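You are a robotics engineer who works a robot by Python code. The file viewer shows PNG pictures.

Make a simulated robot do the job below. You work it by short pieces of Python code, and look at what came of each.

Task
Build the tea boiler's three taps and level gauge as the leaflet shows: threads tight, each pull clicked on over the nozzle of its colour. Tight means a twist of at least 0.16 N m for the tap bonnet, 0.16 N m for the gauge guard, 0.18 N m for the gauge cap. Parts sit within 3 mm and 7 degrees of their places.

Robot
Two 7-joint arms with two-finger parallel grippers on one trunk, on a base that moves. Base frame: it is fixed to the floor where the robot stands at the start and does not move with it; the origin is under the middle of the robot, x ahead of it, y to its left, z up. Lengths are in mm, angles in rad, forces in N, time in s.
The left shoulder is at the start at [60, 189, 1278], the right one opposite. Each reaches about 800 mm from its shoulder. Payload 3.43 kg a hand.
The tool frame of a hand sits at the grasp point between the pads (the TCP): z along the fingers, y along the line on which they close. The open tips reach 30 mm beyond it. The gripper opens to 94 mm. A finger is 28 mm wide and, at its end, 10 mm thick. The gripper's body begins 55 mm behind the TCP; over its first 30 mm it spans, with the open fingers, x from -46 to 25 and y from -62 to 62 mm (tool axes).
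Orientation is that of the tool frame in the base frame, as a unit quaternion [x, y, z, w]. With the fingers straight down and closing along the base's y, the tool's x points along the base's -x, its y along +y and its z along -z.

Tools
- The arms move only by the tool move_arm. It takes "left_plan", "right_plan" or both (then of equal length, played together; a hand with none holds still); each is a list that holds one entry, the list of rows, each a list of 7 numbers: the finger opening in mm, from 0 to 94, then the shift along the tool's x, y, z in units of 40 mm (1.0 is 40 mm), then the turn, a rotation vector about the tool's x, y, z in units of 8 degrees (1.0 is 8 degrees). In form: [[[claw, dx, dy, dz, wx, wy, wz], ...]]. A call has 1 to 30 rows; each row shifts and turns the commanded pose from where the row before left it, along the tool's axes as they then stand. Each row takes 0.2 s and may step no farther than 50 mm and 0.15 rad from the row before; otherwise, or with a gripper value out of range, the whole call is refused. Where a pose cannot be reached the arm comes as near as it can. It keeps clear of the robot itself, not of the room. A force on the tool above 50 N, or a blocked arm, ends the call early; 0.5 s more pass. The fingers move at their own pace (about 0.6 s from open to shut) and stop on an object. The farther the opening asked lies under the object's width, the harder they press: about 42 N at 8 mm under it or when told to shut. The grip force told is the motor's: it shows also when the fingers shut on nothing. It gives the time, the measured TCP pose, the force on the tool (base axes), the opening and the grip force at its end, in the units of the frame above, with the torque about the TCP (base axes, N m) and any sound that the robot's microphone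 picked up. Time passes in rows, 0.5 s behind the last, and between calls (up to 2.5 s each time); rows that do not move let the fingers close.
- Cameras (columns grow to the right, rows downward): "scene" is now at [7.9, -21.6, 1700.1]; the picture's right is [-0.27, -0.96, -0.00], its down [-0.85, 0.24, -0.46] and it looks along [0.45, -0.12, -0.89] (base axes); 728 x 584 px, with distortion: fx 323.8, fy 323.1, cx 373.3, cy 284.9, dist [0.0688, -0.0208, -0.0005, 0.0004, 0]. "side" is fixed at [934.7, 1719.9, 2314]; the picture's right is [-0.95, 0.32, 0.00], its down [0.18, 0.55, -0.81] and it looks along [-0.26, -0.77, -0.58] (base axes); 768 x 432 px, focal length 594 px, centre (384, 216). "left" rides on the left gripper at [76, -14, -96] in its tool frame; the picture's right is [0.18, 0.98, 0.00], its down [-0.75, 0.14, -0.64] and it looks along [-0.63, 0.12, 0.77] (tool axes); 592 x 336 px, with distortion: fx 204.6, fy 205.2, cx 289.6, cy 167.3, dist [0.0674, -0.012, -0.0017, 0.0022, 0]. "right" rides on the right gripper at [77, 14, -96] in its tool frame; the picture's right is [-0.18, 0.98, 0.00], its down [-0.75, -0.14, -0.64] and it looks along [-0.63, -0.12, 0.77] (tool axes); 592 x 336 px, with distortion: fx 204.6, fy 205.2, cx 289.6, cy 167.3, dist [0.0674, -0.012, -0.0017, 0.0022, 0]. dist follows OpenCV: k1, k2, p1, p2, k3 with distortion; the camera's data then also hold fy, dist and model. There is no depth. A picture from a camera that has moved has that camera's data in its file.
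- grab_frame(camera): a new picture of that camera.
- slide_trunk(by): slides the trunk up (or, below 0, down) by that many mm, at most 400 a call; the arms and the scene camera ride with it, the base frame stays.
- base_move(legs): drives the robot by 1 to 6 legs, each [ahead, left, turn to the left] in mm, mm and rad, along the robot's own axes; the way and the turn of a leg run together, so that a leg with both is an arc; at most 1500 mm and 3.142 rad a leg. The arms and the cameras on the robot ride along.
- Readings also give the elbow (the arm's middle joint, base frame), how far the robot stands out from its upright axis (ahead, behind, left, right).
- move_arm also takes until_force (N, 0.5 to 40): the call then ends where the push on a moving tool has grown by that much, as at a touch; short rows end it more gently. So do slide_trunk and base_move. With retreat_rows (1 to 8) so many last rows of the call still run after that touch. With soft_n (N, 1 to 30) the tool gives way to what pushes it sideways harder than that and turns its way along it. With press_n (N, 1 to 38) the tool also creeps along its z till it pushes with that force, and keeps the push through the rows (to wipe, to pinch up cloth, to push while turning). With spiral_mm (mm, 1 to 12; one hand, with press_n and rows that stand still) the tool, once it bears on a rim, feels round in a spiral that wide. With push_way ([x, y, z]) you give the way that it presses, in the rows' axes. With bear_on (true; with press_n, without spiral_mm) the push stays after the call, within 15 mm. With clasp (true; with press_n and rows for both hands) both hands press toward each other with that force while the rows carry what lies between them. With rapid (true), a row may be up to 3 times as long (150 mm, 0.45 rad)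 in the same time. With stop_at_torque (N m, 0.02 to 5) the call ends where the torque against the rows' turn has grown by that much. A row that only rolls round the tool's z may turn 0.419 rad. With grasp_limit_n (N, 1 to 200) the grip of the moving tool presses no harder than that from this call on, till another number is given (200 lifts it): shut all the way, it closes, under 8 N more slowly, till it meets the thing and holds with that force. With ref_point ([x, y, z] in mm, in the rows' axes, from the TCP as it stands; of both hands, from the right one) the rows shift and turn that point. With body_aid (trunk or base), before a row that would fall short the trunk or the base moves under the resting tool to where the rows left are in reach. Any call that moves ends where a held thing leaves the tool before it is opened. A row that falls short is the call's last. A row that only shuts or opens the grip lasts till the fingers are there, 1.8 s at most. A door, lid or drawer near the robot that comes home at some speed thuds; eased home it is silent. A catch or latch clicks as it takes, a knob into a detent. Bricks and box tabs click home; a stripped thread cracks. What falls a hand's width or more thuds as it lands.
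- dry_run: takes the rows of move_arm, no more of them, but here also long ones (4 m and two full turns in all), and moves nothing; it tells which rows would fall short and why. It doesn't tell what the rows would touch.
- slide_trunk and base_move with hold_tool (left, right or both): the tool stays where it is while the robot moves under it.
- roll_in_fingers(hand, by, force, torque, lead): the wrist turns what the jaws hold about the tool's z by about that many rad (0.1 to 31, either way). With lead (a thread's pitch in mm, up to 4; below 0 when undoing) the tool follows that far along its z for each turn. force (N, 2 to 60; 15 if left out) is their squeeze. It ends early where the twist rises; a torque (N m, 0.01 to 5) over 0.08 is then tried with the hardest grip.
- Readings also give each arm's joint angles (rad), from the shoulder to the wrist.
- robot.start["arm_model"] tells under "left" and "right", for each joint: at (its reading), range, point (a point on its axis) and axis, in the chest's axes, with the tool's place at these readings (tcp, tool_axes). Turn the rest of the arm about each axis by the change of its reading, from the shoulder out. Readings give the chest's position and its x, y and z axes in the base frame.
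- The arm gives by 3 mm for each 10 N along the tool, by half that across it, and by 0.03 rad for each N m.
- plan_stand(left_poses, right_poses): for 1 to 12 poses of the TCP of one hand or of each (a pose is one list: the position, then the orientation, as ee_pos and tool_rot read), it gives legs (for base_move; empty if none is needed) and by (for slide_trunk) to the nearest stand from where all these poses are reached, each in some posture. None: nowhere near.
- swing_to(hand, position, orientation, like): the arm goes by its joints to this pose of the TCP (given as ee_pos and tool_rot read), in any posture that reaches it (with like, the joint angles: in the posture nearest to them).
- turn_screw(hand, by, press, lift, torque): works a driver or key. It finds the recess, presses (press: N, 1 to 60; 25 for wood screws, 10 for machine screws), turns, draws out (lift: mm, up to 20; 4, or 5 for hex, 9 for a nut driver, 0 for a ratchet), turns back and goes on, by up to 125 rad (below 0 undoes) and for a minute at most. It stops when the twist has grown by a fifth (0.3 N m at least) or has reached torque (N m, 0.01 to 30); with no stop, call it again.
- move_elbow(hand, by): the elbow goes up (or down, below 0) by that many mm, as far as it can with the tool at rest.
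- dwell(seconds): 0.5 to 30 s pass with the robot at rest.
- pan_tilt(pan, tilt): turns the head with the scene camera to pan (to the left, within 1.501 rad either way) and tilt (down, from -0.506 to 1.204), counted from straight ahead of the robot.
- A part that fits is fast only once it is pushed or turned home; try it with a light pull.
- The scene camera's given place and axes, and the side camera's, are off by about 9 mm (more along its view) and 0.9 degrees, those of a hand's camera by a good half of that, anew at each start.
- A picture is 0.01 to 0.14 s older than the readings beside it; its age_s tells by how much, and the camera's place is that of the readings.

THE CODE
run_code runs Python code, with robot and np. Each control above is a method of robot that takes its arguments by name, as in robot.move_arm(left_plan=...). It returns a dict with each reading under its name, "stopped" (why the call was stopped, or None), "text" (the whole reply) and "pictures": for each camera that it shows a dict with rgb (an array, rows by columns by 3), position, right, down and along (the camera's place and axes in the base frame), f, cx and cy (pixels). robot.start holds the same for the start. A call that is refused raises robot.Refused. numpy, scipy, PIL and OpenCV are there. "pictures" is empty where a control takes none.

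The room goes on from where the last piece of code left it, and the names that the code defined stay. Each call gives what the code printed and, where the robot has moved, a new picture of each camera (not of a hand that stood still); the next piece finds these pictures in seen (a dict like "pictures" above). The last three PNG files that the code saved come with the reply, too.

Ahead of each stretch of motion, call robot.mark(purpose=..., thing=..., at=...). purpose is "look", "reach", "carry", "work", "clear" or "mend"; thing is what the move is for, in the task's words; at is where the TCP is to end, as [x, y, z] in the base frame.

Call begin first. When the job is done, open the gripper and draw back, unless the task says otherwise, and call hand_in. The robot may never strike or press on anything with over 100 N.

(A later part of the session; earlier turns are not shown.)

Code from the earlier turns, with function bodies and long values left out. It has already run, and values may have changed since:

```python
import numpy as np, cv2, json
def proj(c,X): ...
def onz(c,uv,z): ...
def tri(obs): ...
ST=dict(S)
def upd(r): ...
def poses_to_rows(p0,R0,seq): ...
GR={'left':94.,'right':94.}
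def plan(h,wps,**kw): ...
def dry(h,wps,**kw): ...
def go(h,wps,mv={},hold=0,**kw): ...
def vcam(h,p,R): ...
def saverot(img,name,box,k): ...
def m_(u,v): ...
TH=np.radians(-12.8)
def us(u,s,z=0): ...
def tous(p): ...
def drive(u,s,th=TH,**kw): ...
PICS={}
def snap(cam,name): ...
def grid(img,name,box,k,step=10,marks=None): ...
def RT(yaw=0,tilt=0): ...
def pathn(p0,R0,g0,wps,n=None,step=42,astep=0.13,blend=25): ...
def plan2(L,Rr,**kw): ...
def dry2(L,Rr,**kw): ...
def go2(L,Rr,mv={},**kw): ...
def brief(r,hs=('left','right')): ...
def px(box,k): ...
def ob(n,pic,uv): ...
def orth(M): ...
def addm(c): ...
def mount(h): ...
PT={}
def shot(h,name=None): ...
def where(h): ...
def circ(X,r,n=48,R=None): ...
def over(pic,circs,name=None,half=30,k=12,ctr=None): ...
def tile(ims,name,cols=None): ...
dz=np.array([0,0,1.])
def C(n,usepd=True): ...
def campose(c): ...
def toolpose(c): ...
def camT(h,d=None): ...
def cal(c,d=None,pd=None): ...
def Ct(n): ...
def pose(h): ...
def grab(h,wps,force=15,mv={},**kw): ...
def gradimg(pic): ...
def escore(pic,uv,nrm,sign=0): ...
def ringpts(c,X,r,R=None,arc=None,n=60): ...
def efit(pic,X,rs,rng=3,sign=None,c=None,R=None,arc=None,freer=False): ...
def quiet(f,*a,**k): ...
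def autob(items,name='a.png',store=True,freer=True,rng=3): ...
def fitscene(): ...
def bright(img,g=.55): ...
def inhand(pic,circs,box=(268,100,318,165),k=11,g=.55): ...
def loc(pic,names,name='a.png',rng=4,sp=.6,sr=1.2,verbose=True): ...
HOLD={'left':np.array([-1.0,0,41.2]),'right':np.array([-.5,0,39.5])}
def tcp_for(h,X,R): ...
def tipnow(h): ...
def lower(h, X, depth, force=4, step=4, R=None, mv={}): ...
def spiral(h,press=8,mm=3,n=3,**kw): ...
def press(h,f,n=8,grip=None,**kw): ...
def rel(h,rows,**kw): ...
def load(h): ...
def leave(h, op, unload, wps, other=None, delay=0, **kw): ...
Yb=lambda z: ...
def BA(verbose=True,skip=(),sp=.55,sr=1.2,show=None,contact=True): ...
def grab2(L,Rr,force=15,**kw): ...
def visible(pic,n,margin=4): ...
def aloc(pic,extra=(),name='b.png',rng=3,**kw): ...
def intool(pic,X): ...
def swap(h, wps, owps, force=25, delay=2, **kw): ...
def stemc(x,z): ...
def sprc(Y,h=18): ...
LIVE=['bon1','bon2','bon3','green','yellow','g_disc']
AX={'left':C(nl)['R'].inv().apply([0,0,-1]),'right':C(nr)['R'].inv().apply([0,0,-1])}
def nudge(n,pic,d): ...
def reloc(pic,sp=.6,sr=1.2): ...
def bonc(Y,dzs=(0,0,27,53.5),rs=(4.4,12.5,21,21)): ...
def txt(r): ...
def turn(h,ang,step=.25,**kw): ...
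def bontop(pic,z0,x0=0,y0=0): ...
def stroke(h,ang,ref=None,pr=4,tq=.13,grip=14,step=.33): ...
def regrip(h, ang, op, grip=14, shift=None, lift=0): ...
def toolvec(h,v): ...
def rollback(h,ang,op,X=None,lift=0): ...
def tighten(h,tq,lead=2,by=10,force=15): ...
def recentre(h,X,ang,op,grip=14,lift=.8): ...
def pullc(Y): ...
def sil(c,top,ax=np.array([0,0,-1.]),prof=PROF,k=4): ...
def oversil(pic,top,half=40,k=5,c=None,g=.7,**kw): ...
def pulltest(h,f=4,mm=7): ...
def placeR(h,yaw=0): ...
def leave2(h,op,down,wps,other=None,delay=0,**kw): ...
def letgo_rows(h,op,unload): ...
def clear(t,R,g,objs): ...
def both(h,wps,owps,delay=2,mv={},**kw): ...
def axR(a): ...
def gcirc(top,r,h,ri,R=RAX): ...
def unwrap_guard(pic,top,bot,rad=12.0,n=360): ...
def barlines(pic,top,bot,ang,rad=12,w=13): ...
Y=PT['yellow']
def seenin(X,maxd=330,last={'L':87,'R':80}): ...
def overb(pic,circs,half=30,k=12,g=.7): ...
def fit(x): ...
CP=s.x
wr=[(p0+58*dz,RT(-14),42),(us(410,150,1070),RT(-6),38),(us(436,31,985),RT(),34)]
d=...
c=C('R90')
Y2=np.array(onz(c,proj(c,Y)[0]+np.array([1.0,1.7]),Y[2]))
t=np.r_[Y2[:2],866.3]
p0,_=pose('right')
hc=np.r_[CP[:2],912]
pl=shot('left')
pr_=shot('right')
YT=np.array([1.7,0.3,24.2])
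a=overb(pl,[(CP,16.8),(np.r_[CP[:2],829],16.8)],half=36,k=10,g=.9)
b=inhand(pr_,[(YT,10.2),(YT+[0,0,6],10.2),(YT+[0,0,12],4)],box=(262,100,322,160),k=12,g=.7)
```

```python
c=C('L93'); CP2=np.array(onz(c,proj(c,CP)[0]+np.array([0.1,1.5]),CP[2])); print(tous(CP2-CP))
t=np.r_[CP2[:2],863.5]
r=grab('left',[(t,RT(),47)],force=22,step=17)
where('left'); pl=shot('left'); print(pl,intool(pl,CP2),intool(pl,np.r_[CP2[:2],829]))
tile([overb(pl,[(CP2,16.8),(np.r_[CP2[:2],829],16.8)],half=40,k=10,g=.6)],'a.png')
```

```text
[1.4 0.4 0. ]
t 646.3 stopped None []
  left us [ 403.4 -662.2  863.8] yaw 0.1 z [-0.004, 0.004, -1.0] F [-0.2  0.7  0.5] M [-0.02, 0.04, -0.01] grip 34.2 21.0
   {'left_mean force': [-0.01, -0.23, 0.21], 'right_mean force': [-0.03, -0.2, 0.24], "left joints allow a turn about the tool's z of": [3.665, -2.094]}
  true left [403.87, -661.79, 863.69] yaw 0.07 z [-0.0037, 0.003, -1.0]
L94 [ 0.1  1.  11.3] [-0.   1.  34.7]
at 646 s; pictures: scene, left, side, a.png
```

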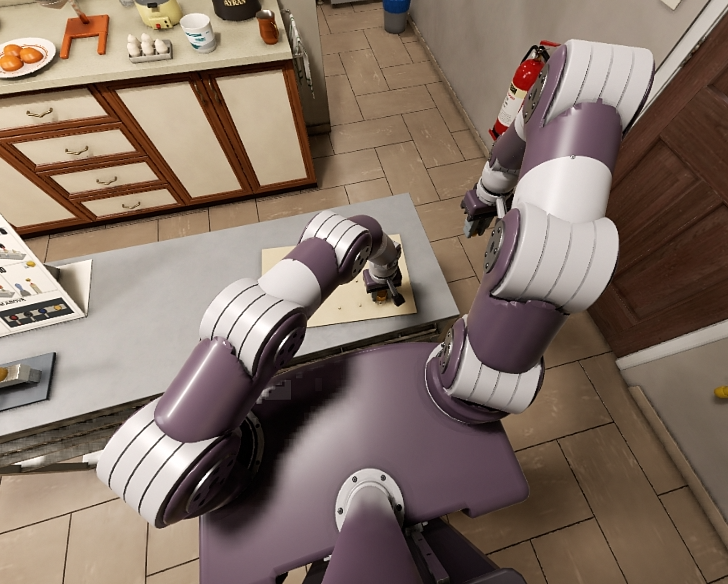

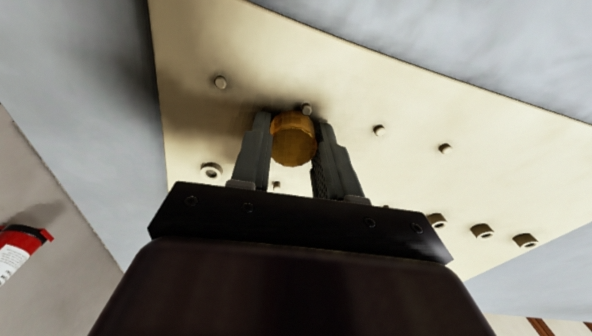

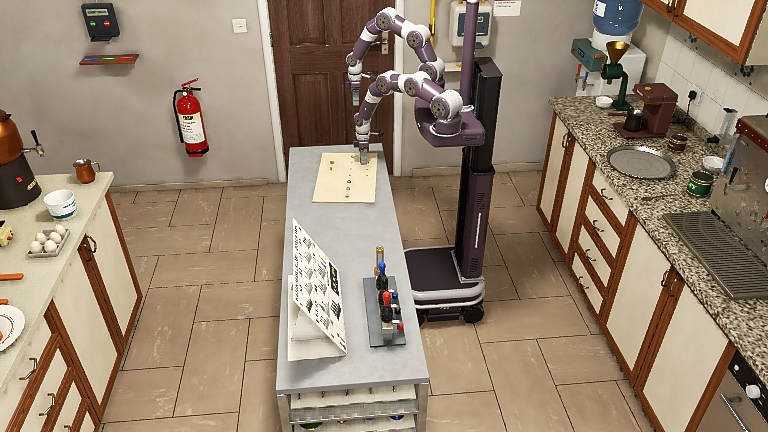

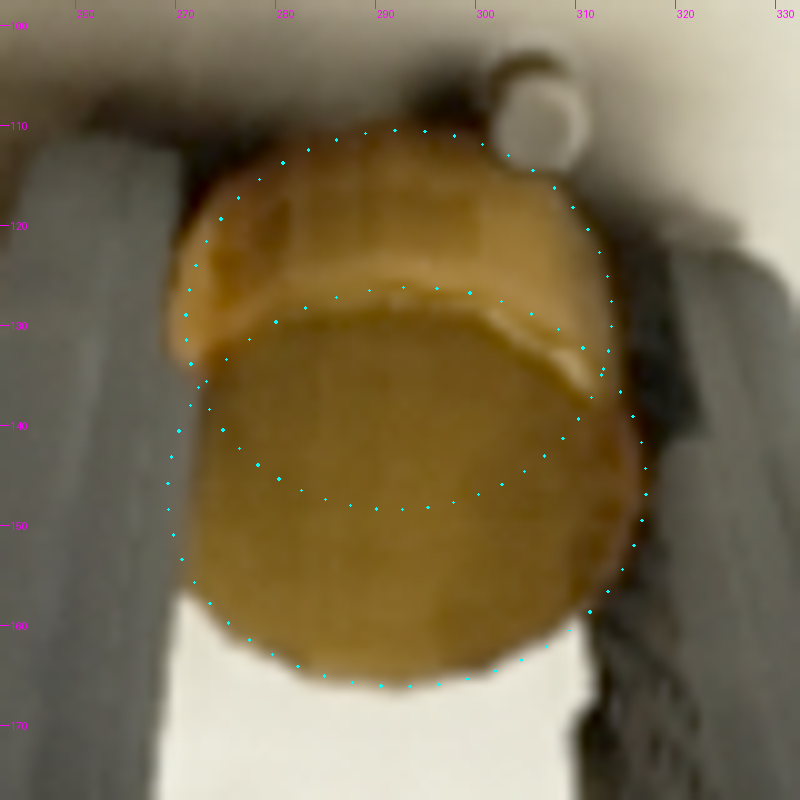

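```python
HOLD['left']=np.array([0.1,0.3,34.7]); AX['left']=np.array([0,0,1.])
HOLD['right']=np.array([1.7,0.15,30.6]); AX['right']=np.array([0,0,1.])
p0,_=pose('left')
wl=[(p0+50*dz,RT(),0),(us(412,-265,1090),RT(),0)]
robot.mark(purpose='carry',thing='gauge cap',at=[float(x) for x in us(412,-265,1090)])
d=dry('left',wl,step=40,blend=22)
if 'every row' in d['text']:
    r=go('left',wl,step=40,blend=22)
    GT=us(397.6,248.5,1013.3)
    robot.mark(purpose='carry',thing='yellow seal',at=[float(x) for x in tcp_for('right',GT,RT())])
    r=drive(-5,255)
    hr=tcp_for('right',GT+32*dz,RT())
    wr=[(hr+us(0,-70,8),RT(),0),(hr,RT(),0)]
    d=dry('right',wr+[(hr-33*dz,RT(),0)],step=38,blend=20)
    if 'every row' in d['text']:
        r=go('right',wr,step=38,blend=20)
        pr_=shot('right'); pl=shot('left'); print(pr_,pl); where('right'); print(tous(tipnow('right')-GT))
        a=overb(pr_,[(GT,7.8),(GT,4.7),(GT-0.8*dz,13.2)],half=27,k=13,g=.9)
        b=inhand(pr_,[(YT,10.2),(YT+[0,0,6.4],10.2)],box=(262,95,320,153),k=12,g=.7)
        tile([a,b],'a.png')
```

```text
14 every row is in reach
t 649.7 stopped None []
  left us [ 412.5 -263.  1086.9] yaw 0.1 z [0.005, -0.009, -1.0] F [ 0.6  0.1 -0.2] M [-0.01, -0.01, 0.0] grip 34.1 19.7
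   {"left joints allow a turn about the tool's z of": [2.793, -3.142]}
t 654.5 stopped None []
  left us [ 395.2  503.7 1087.2] yaw -0.9 z [0.005, -0.008, -1.0] F [ 0.7 -0.1 -0.4] M [0.02, 0.01, -0.04] grip 34.1 20.2
  right us [ 399.9 -130.3 1065.7] yaw -0.9 z [0.001, 0.006, -1.0] F [-0.5 -0.2 -0.2] M [0.02, 0.01, -0.01] grip 20.1 10.9
base [  2.7 260.8   0. ] -13.06343772898277
12 every row is in reach
t 657.8 stopped None []
  right us [ 399.2  248.  1076.1] yaw -0.1 z [0.0, -0.002, -1.0] F [ 0.3 -0.4  0.2] M [-0.01, -0.01, 0.03] grip 20.1 11.4
   {"right joints allow a turn about the tool's z of": [2.443, -3.491]}
R93 L95
  true right [399.01, 248.41, 1075.8] yaw -0.04 z [-0.0004, -0.0027, -1.0]
[-0.3 -0.  31.9]
at 658 s; pictures: scene, right, left, side, a.png
```

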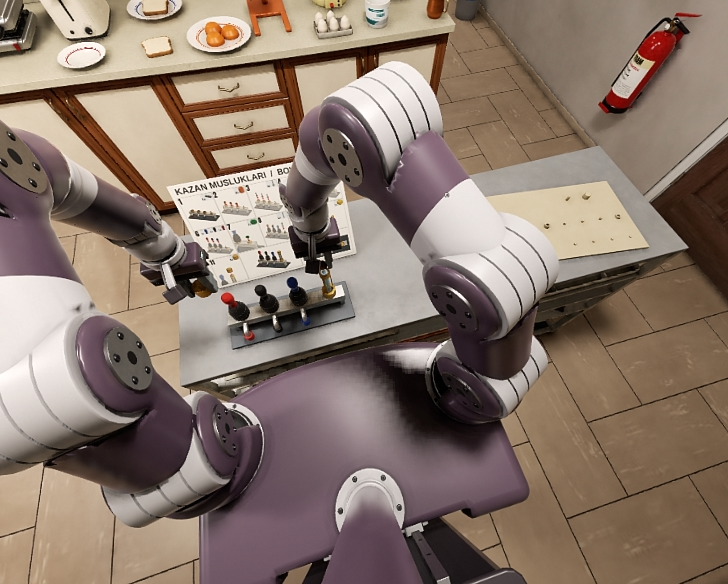

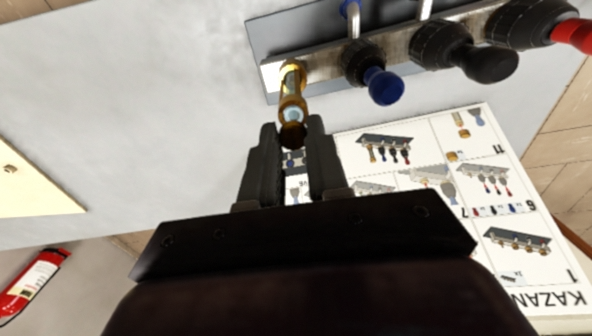

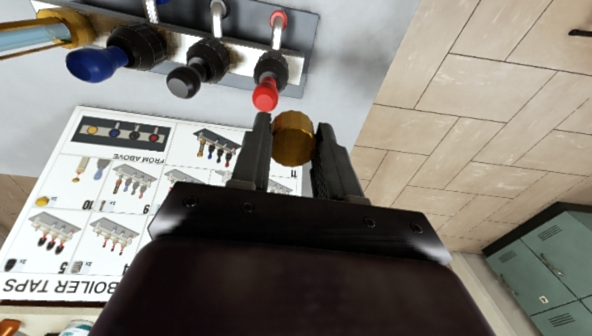

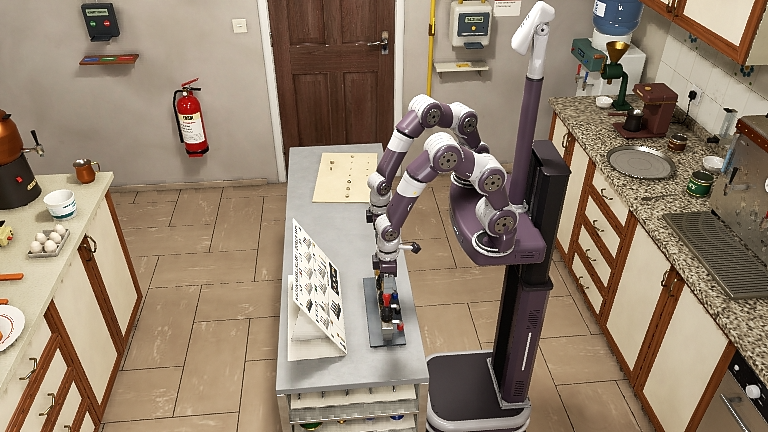

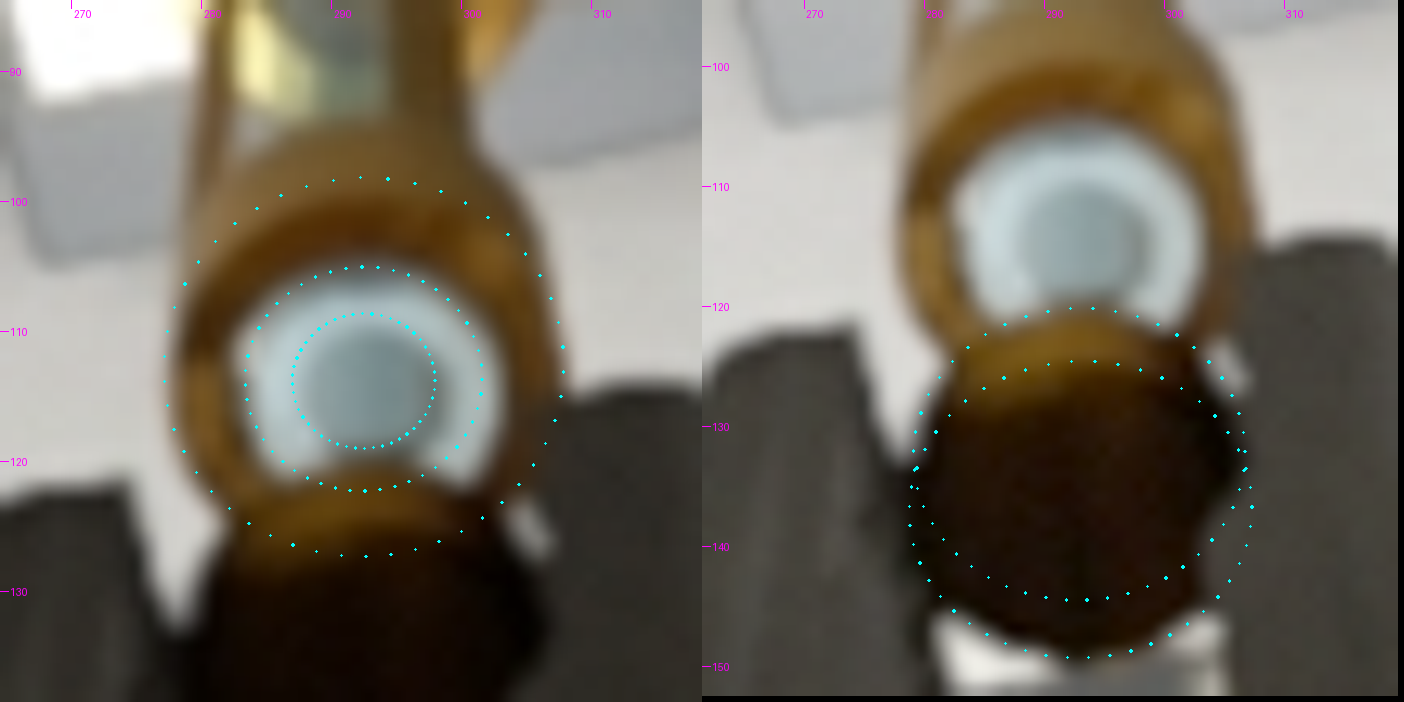

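```python
c=C('R93'); GT2=np.array(onz(c,np.array([293.25,115.1]),1013.3)); print(tous(GT2-GT))
r=lower('right',GT2,2.5,force=2.5,step=4,R=RT())
pr_=[k for k in PICS if k[0]=='R'][-1]
a=overb(pr_,[(GT2,7.8),(GT2-0.8*dz,13.2),(GT2-14.8*dz,13.2)],half=30,k=12,g=.6)
b=inhand(pr_,[(YT,10.2),(YT+[0,0,6.4],10.2)],box=(262,98,322,158),k=12,g=.5)
tile([a,b],'a.png')
```

```text
[1.2 0.5 0. ]
t 660.5 stopped stopped in row 10 (right hand): the force on the tool changed by as much as was asked; the commanded pose now lies on the row's line, as far along as the tool got []
  right us [ 399.1  247.5 1043.5] yaw -0.1 z [-0.002, -0.002, -1.0] F [ 0.   0.4 -0.4] M [-0.03, 0.0, -0.04] grip 20.1 11.5
   {"right joints allow a turn about the tool's z of": [2.443, -3.491], 'stopped in row 10 (right hand)': "the force on the tool changed by as much as was asked; the commanded pose now lies on the row's line, as far along as the tool got"}
R94 tip - target [-0.8 -1.2 -0.2]
at 660 s; pictures: scene, right, side, a.png
```

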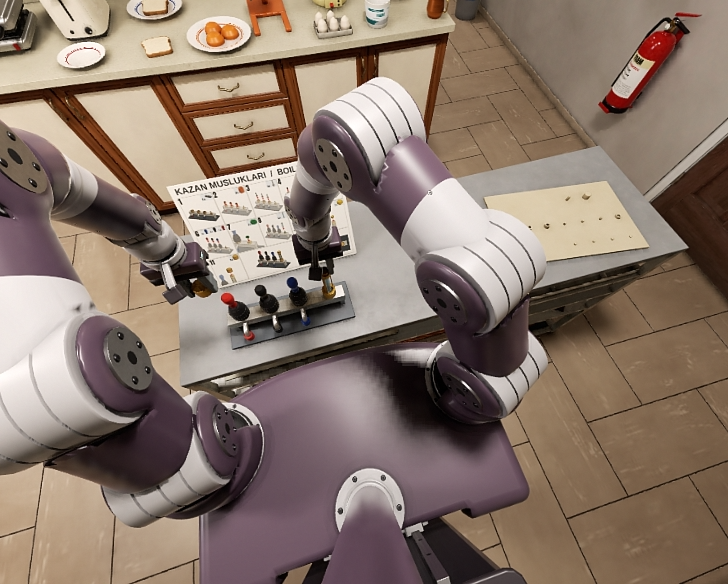

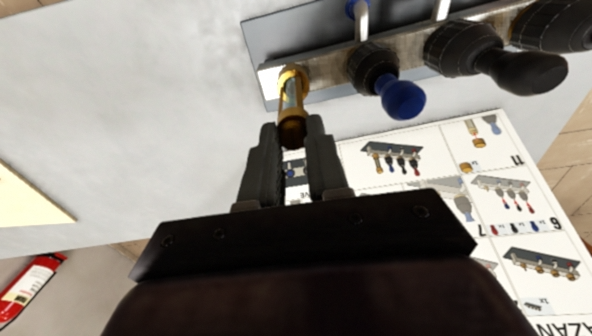

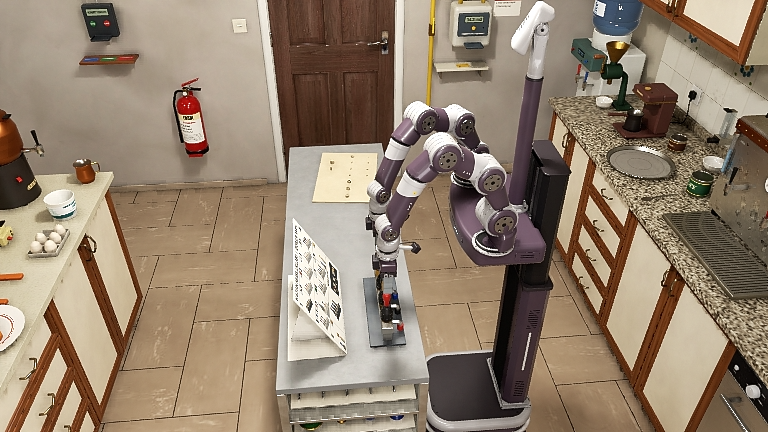

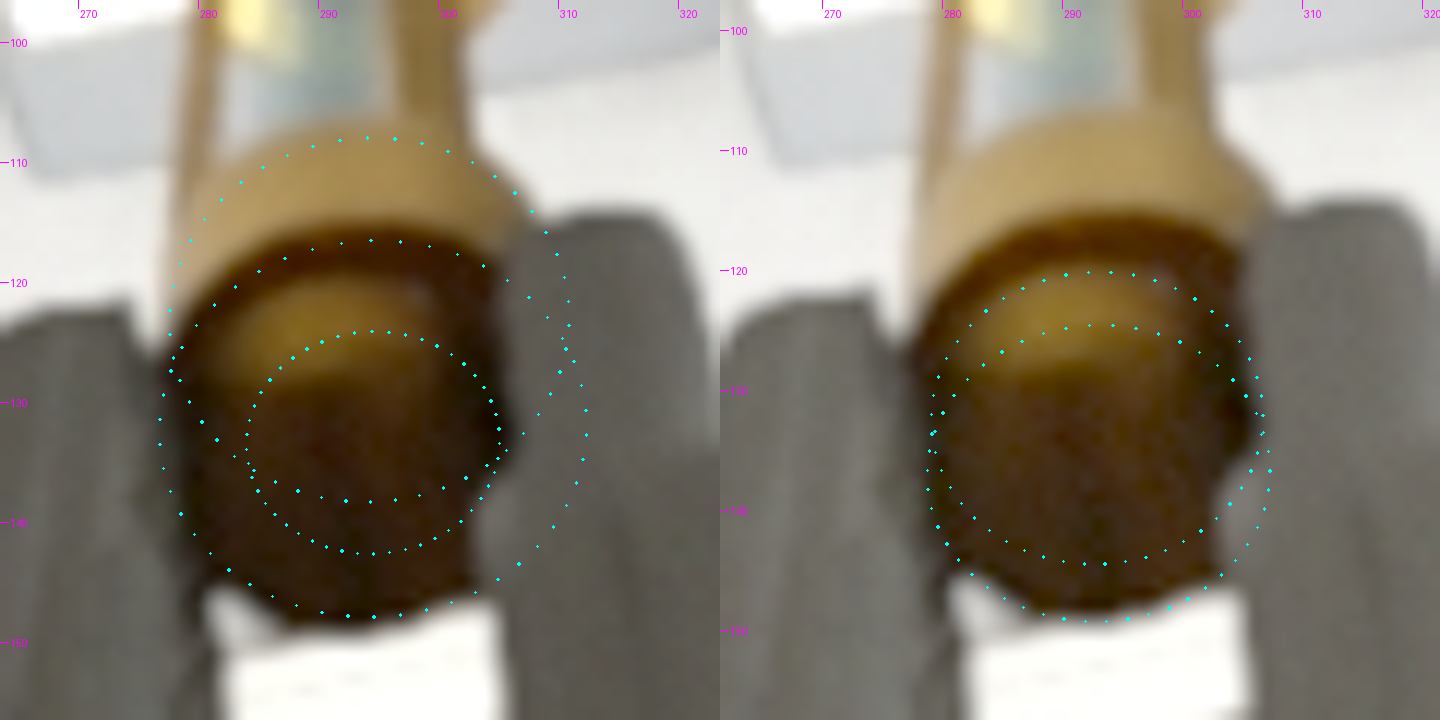

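```python
p0,R0=pose('right')
GA=us(398.0,248.5,1019.7)
RC=RT(115); hl=tcp_for('left',GA+30*dz,RC)
robot.mark(purpose='carry',thing='gauge cap',at=[float(x) for x in tcp_for('left',GA-14*dz,RC)])
r=leave('right',32,0.0,[(p0+48*dz,RT(),33),(us(390,-50,1095),RT(),40)],other=[(hl+us(0,45,5),RT(98),0),(hl,RC,0)],delay=2,step=34,blend=18)
pl=shot('left'); pr_=shot('right'); print(pl,pr_); where('left'); print(tous(tipnow('left')-GA))
CT=np.array([0.1,0.3,11.3])
a=overb(pl,[(GA,10.2),(GA-7.2*dz,13.2),(GA-21.2*dz,13.2),(np.r_[GA[:2],895],16.5)],half=40,k=9,g=.9)
b=inhand(pl,[(CT,16.8),(HOLD['left'],16.8)],box=(252,92,332,172),k=9,g=.7)
tile([a,b],'a.png')
```

```text
t 665.6 stopped None []
  left us [ 398.2  246.2 1083.9] yaw 114.7 z [0.004, 0.003, -1.0] F [-0.9  0.7 -0.7] M [0.04, -0.0, -0.01] grip 34.1 20.5
  right us [ 389.   -50.5 1095. ] yaw 0.3 z [-0.002, 0.004, -1.0] F [ 0.1  0.  -0.9] M [0.03, 0.02, -0.02] grip 40.1 0.1
   {"left joints allow a turn about the tool's z of": [5.411, -0.349], "right joints allow a turn about the tool's z of": [3.316, -2.618]}
L96 R95
  true left [398.66, 246.76, 1083.78] yaw 114.70 z [0.0047, 0.0018, -1.0]
[ 0.6 -1.9 29.4]
at 666 s; pictures: scene, right, left, side, a.png
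```

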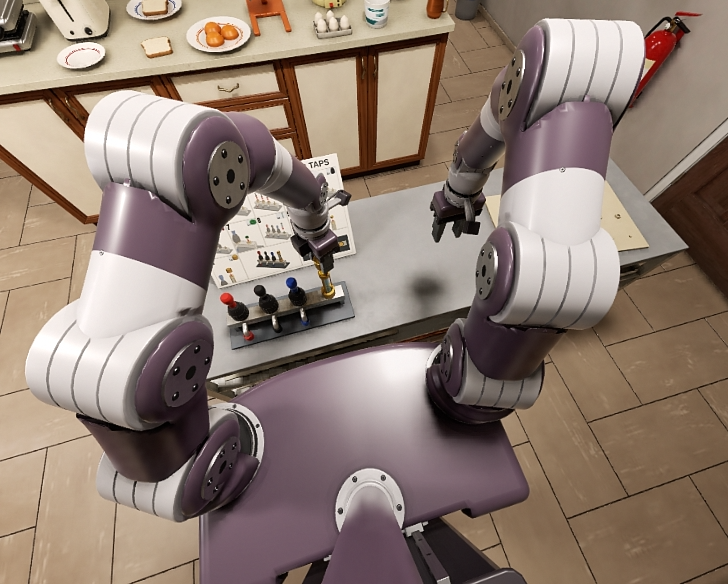

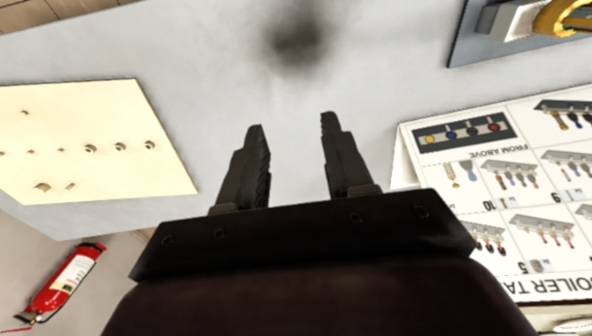

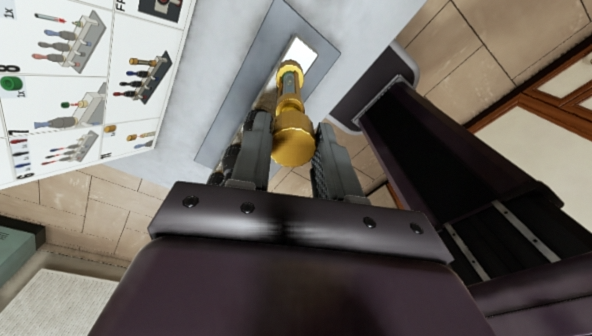

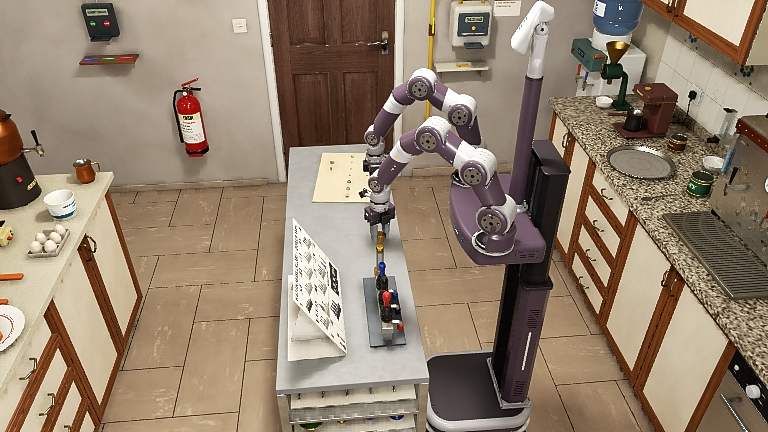

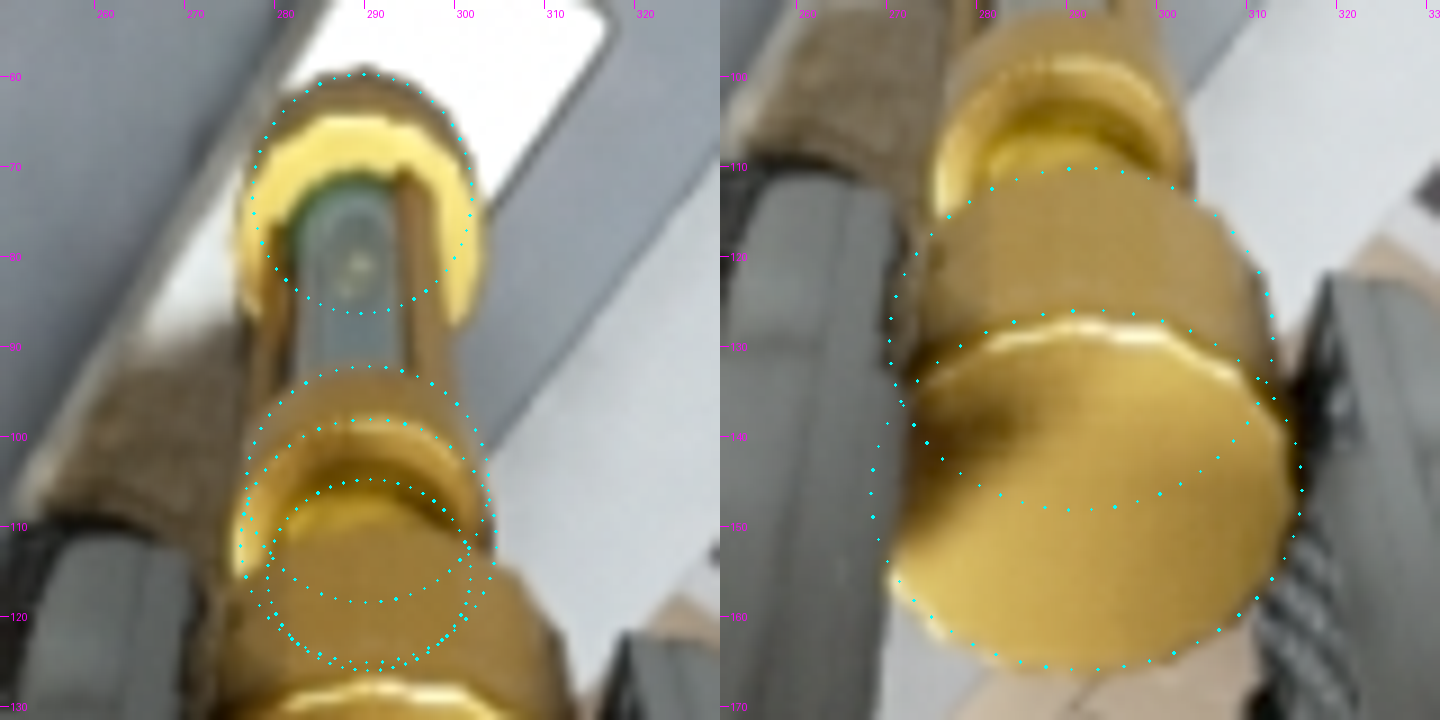

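```python
c=C('L96'); GRT=GA-7.2*dz; GR2=np.array(onz(c,proj(c,GRT)[0]+np.array([-0.6,-0.3]),GRT[2])); print(tous(GR2))
HOLD['left']=np.array([0.1,0.25,34.7])
r=lower('left',GR2,7,force=3,step=4,R=RC)
pl=[k for k in PICS if k[0]=='L'][-1]; print('cap bottom z',tipnow('left')[2])
a=overb(pl,[(GR2-14*dz,13.2),(np.r_[GA[:2],895],16.5)],half=45,k=8,g=.9)
b=inhand(pl,[(CT,16.8),(HOLD['left'],16.8)],box=(252,92,332,172),k=9,g=.7)
tile([a,b],'a.png')
```

```text
[ 398.6  248.6 1012.5]
t 668.7 stopped stopped in row 12 (left hand): the force on the tool changed by as much as was asked; the commanded pose now lies on the row's line, as far along as the tool got []
  left us [ 398.6  248.4 1043.6] yaw 115.3 z [-0.003, 0.004, -1.0] F [-0.8 -1.1 -0.4] M [-0.03, -0.02, -0.03] grip 34.1 20.6
   {"left joints allow a turn about the tool's z of": [5.411, -0.349], 'stopped in row 12 (left hand)': "the force on the tool changed by as much as was asked; the commanded pose now lies on the row's line, as far along as the tool got"}
L97 tip - target [-0.6  0.1 -4.1]
cap bottom z 1008.3735374267017
at 669 s; pictures: scene, left, side, a.png
```

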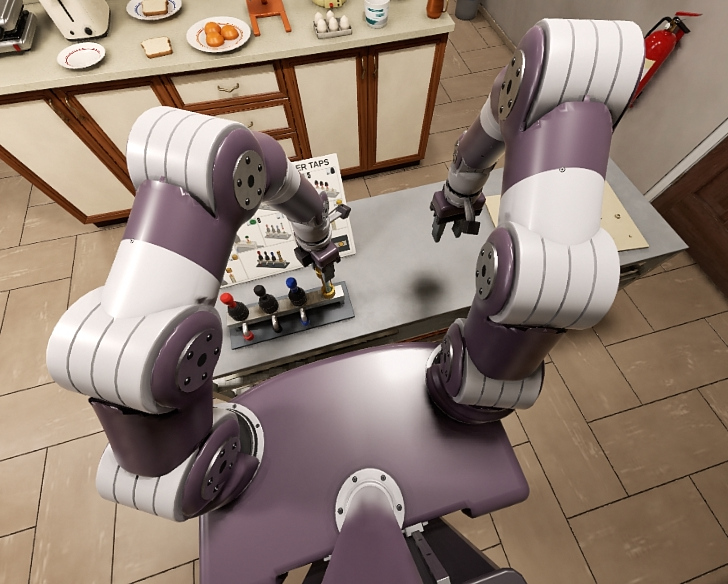

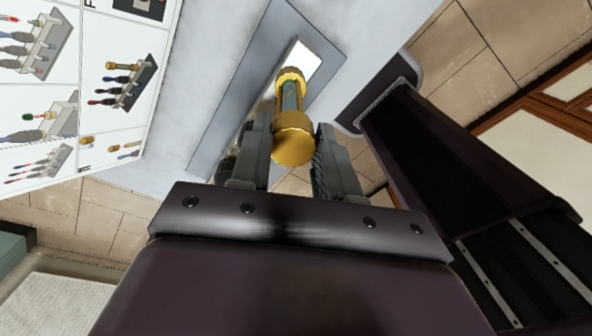

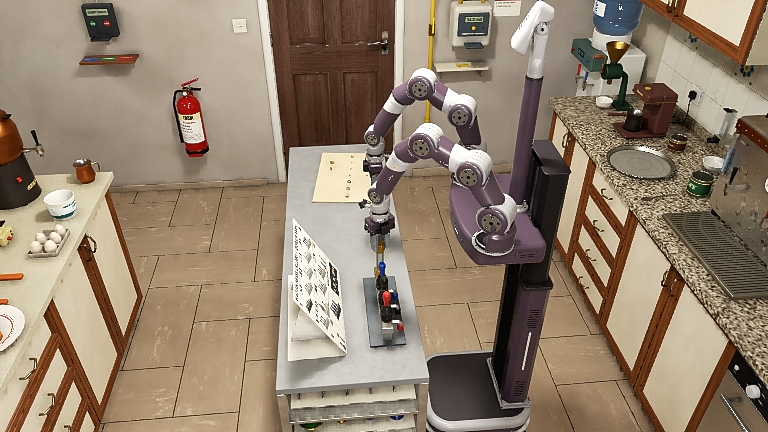

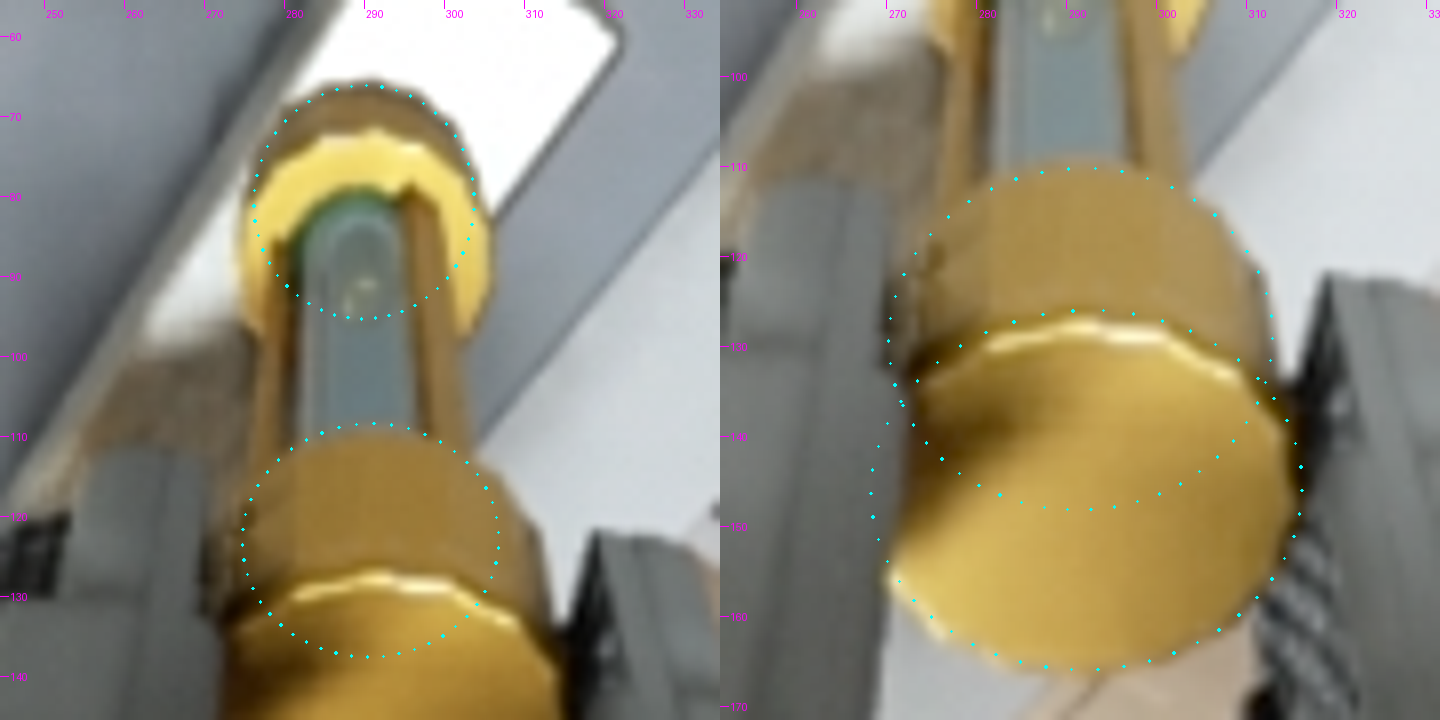

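```python
robot.mark(purpose='work',thing='gauge cap',at=[float(x) for x in pose('left')[0]-6*dz])
TOT=0; ZC0=pose('left')[0][2]
def st(h,ang,**kw):
    global TOT
    z0=pose(h)[0][2]; y0=ST[h+'_joint angles'][6]
    r=stroke(h,ang,**kw)
    d=ST[h+'_joint angles'][6]-y0; TOT+=d
    where(h); print('turned %.2f total %.2f sunk %.2f'%(d,TOT,z0-pose(h)[0][2])); return r
r=st('left',5.25,ref=None,pr=3,tq=.13,grip=18)
pl=shot('left'); print(pl)
tile([inhand(pl,[(CT,16.8),(HOLD['left'],16.8)],box=(247,62,337,172),k=7,g=.7)],'a.png')
```

```text
t 672.4 stopped None []
  left us [ 396.6  248.3 1041.5] yaw 174.3 z [-0.002, -0.0, -1.0] F [-1.4 -0.8  0. ] M [-0.07, -0.07, 0.06] grip 34.1 20.0
   {"left joints allow a turn about the tool's z of": [0.175, -5.585]}
  true left [397.07, 249.74, 1040.56] yaw 174.26 z [-0.0031, -0.0007, -1.0]
turned -5.26 total -5.26 sunk 2.51
L98
at 672 s; pictures: scene, left, side, a.png
```

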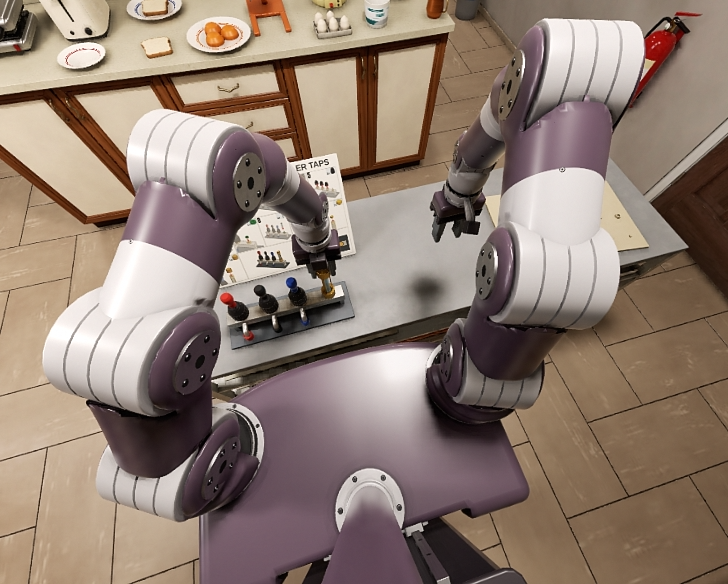

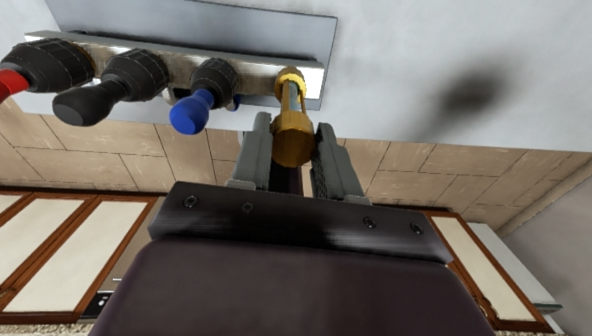

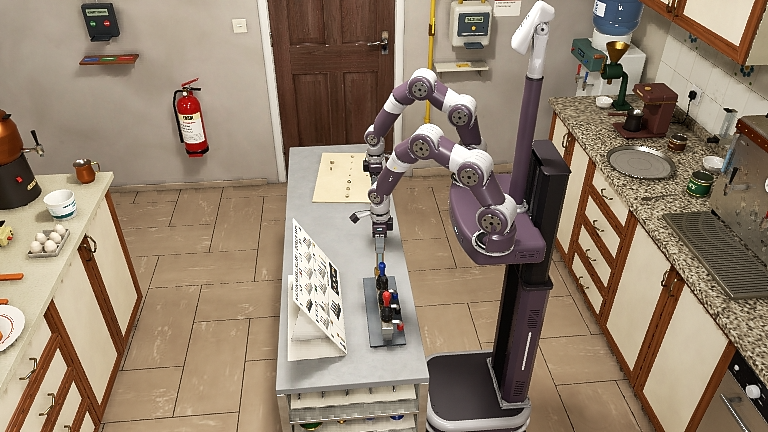

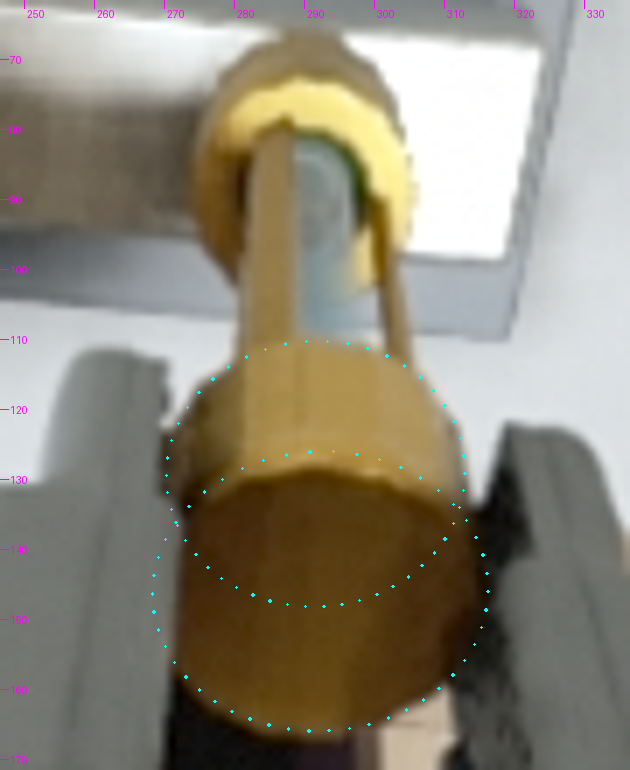

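```python
TOT=5.26
def st(h,ang,**kw):
    global TOT
    z0=pose(h)[0][2]; y0=ST[h+'_joint angles'][6]
    r=stroke(h,ang,**kw)
    d=abs(ST[h+'_joint angles'][6]-y0); TOT+=d
    where(h); print('turned %.2f total %.2f sunk %.2f'%(d,TOT,z0-pose(h)[0][2])); return r
r=regrip('left',5.25,44,grip=16,lift=0.5)
r=st('left',5.25,ref=None,pr=3,tq=.12,grip=16,step=.3)
pl=shot('left'); print(pl)
tile([inhand(pl,[(CT,16.8),(HOLD['left'],16.8)],box=(247,62,337,172),k=7,g=.7)],'a.png')
```

```text
t 676.9 stopped None []
  left us [ 396.2  248.8 1041.2] yaw 115.4 z [0.0, 0.0, -1.0] F [ 0.3 -0.9 -0.4] M [-0.06, 0.18, 0.03] grip 34.2 16.2
   {'left_mean force': [-0.24, -0.32, 0.1], 'right_mean force': [-0.06, -0.23, -0.13], "left joints allow a turn about the tool's z of": [5.411, -0.349]}
t 681.0 stopped None []
  left us [ 397.9  249.2 1038.4] yaw 174.4 z [0.0, 0.0, -1.0] F [-1.6 -0.8  1.6] M [-0.1, -0.02, 0.02] grip 34.3 15.9
   {"left joints allow a turn about the tool's z of": [0.175, -5.585]}
  true left [398.02, 249.19, 1039.0] yaw 174.36 z [0.0005, 0.0006, -1.0]
turned 5.25 total 10.51 sunk 2.34
L99
at 681 s; pictures: scene, side, a.png
```

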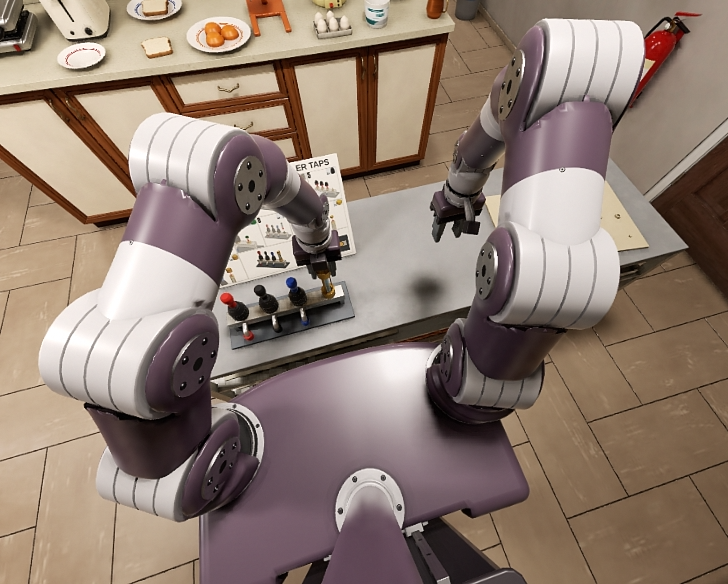

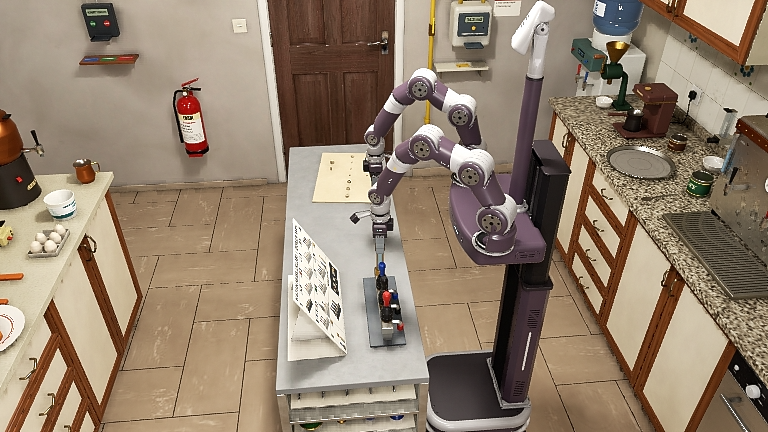

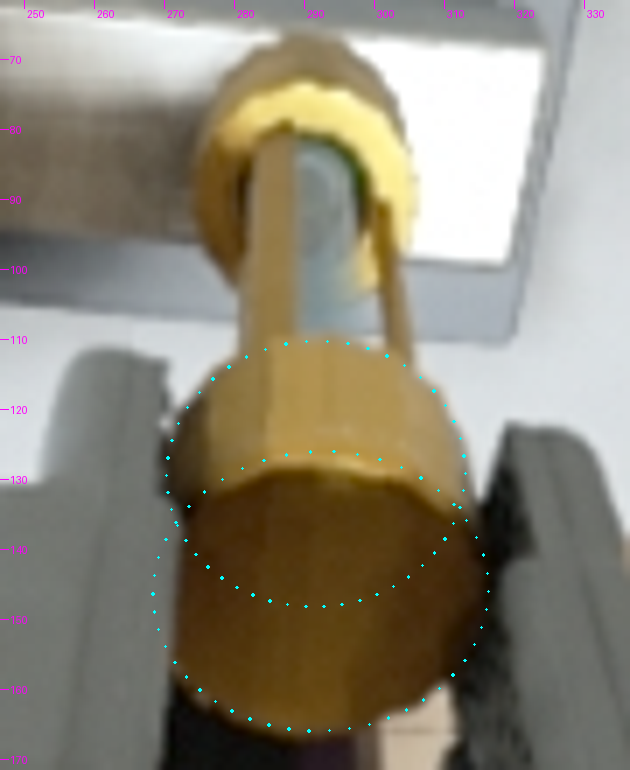

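```python
r=regrip('left',5.25,44,grip=16,lift=0.5)
r=st('left',5.25,ref=None,pr=3,tq=.12,grip=16,step=.27)
pl=shot('left'); print(pl)
tile([inhand(pl,[(CT,16.8),(HOLD['left'],16.8)],box=(247,62,337,172),k=7,g=.7)],'a.png')
```

```text
t 685.1 stopped None []
  left us [ 398.1  249.6 1038.1] yaw 115.2 z [-0.004, 0.002, -1.0] F [-1.3  0.4  2.5] M [0.04, -0.03, -0.02] grip 34.7 11.3
   {'left_mean force': [-0.34, 0.48, 0.29], 'right_mean force': [-0.12, -0.04, 0.07], "left joints allow a turn about the tool's z of": [5.411, -0.349]}
t 689.6 stopped None []
  left us [ 396.2  248.3 1037.9] yaw 174.5 z [-0.004, 0.002, -1.0] F [-0.2 -0.   2.7] M [-0.04, -0.06, -0.01] grip 34.6 16.6
   {"left joints allow a turn about the tool's z of": [0.175, -5.585]}
  true left [396.41, 248.84, 1037.54] yaw 174.49 z [-0.004, 0.0012, -1.0]
turned 5.25 total 15.76 sunk 0.77
L100
at 690 s; pictures: scene, side, a.png
```

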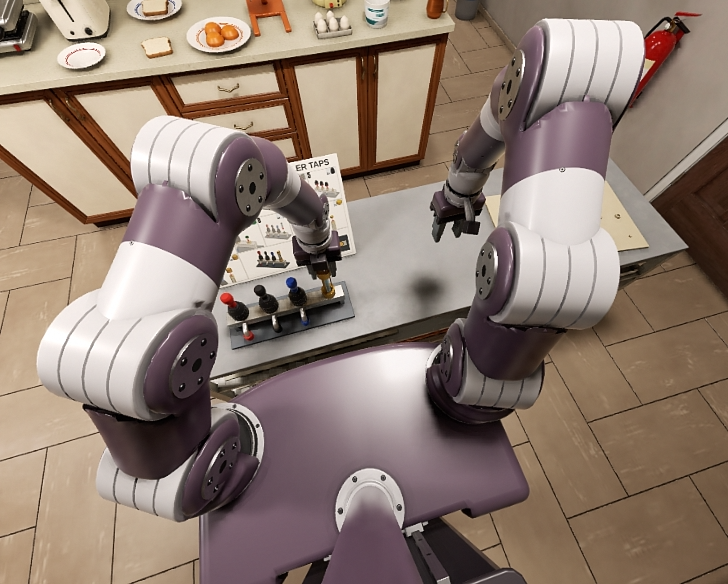

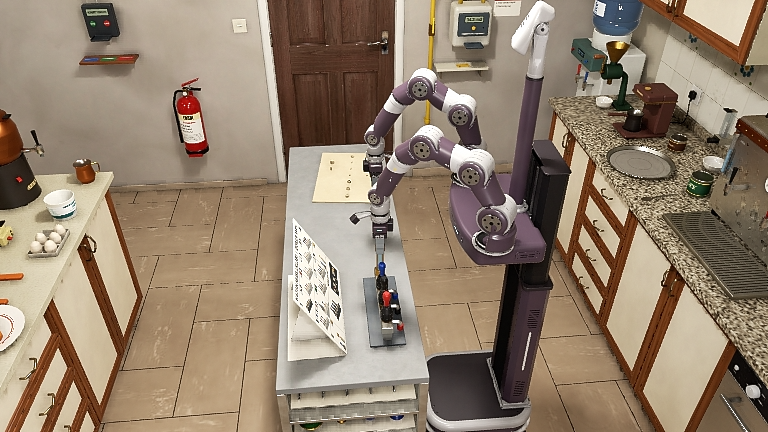

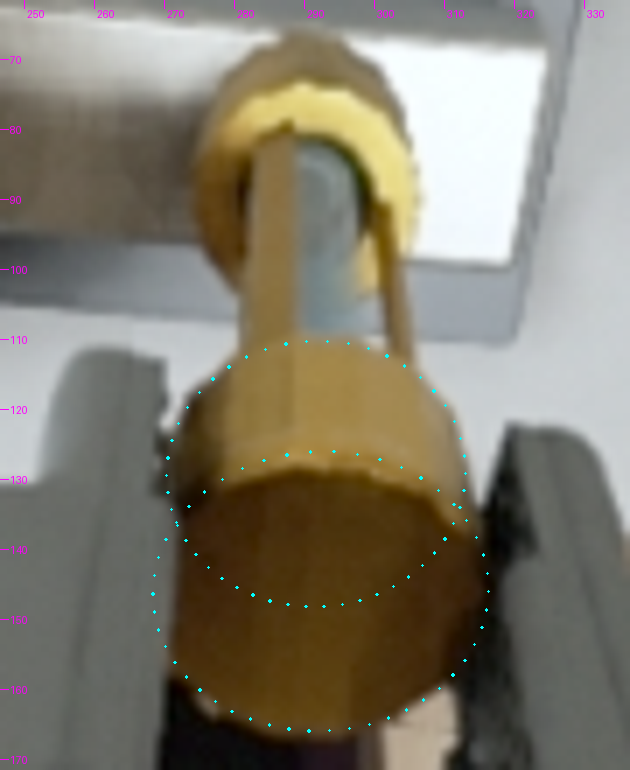

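```python
p,R=pose('left'); x=R.apply([-1,0,0]); yaw=np.degrees(np.arctan2(x[1],x[0])-TH)
q=p.copy(); q[2]+=1.0; q[:2]=p[:2]+.5*(us(397.7,249.0,0)[:2]-p[:2])
ang=4.0; n=int(np.ceil(ang/.41))
rows=[[43,0,0,0,0,0,0]]+poses_to_rows(p,R,[(q,RT(yaw),43)])+[[43,0,0,0,0,0,-ang/n/np.radians(8)]]*n
r=upd(robot.move_arm(left_plan=[rows],grasp_limit_n=200)); GR['left']=43; brief(r,('left',))
r=tighten('left',0.26,lead=2,by=5,force=20)
print([l for l in r['text'].split('\n') if not any(l.startswith(k) for k in('left','right','t:','trunk','robot x','stands','chest','head'))])
where('left'); pl=shot('left'); print(pl)
tile([inhand(pl,[(CT,16.8),(HOLD['left'],16.8)],box=(247,62,337,172),k=7,g=.7)],'a.png')
```

```text
t 692.5 stopped None []
  left us [ 398.2  248.9 1037.2] yaw 43.9 z [-0.001, 0.002, -1.0] F [0.  0.4 0.6] M [-0.02, -0.0, 0.0] grip 42.6 0.0
   {"left joints allow a turn about the tool's z of": [4.189, -1.571]}
t 708.6 stopped the twist at the wrist rose to the torque asked for []
  left us [ 399.1  249.4 1035.8] yaw -126.1 z [-0.008, -0.003, -1.0] F [ 0.1  0.3 -0.2] M [-0.01, 0.03, 0.03] grip 52.2 0.0
   {'left_mean force': [-0.03, -0.09, 0.03], 'right_mean force': [-0.01, -0.13, 0.03], 'fingers rolled': 3.089, 'strokes': 3}
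['fingers rolled: 3.089', 'strokes: 3', 'stopped: the twist at the wrist rose to the torque asked for']
  true left [398.24, 250.44, 1036.22] yaw -126.09 z [-0.007, -0.0025, -1.0]
L101
at 709 s; pictures: scene, left, side, a.png
```

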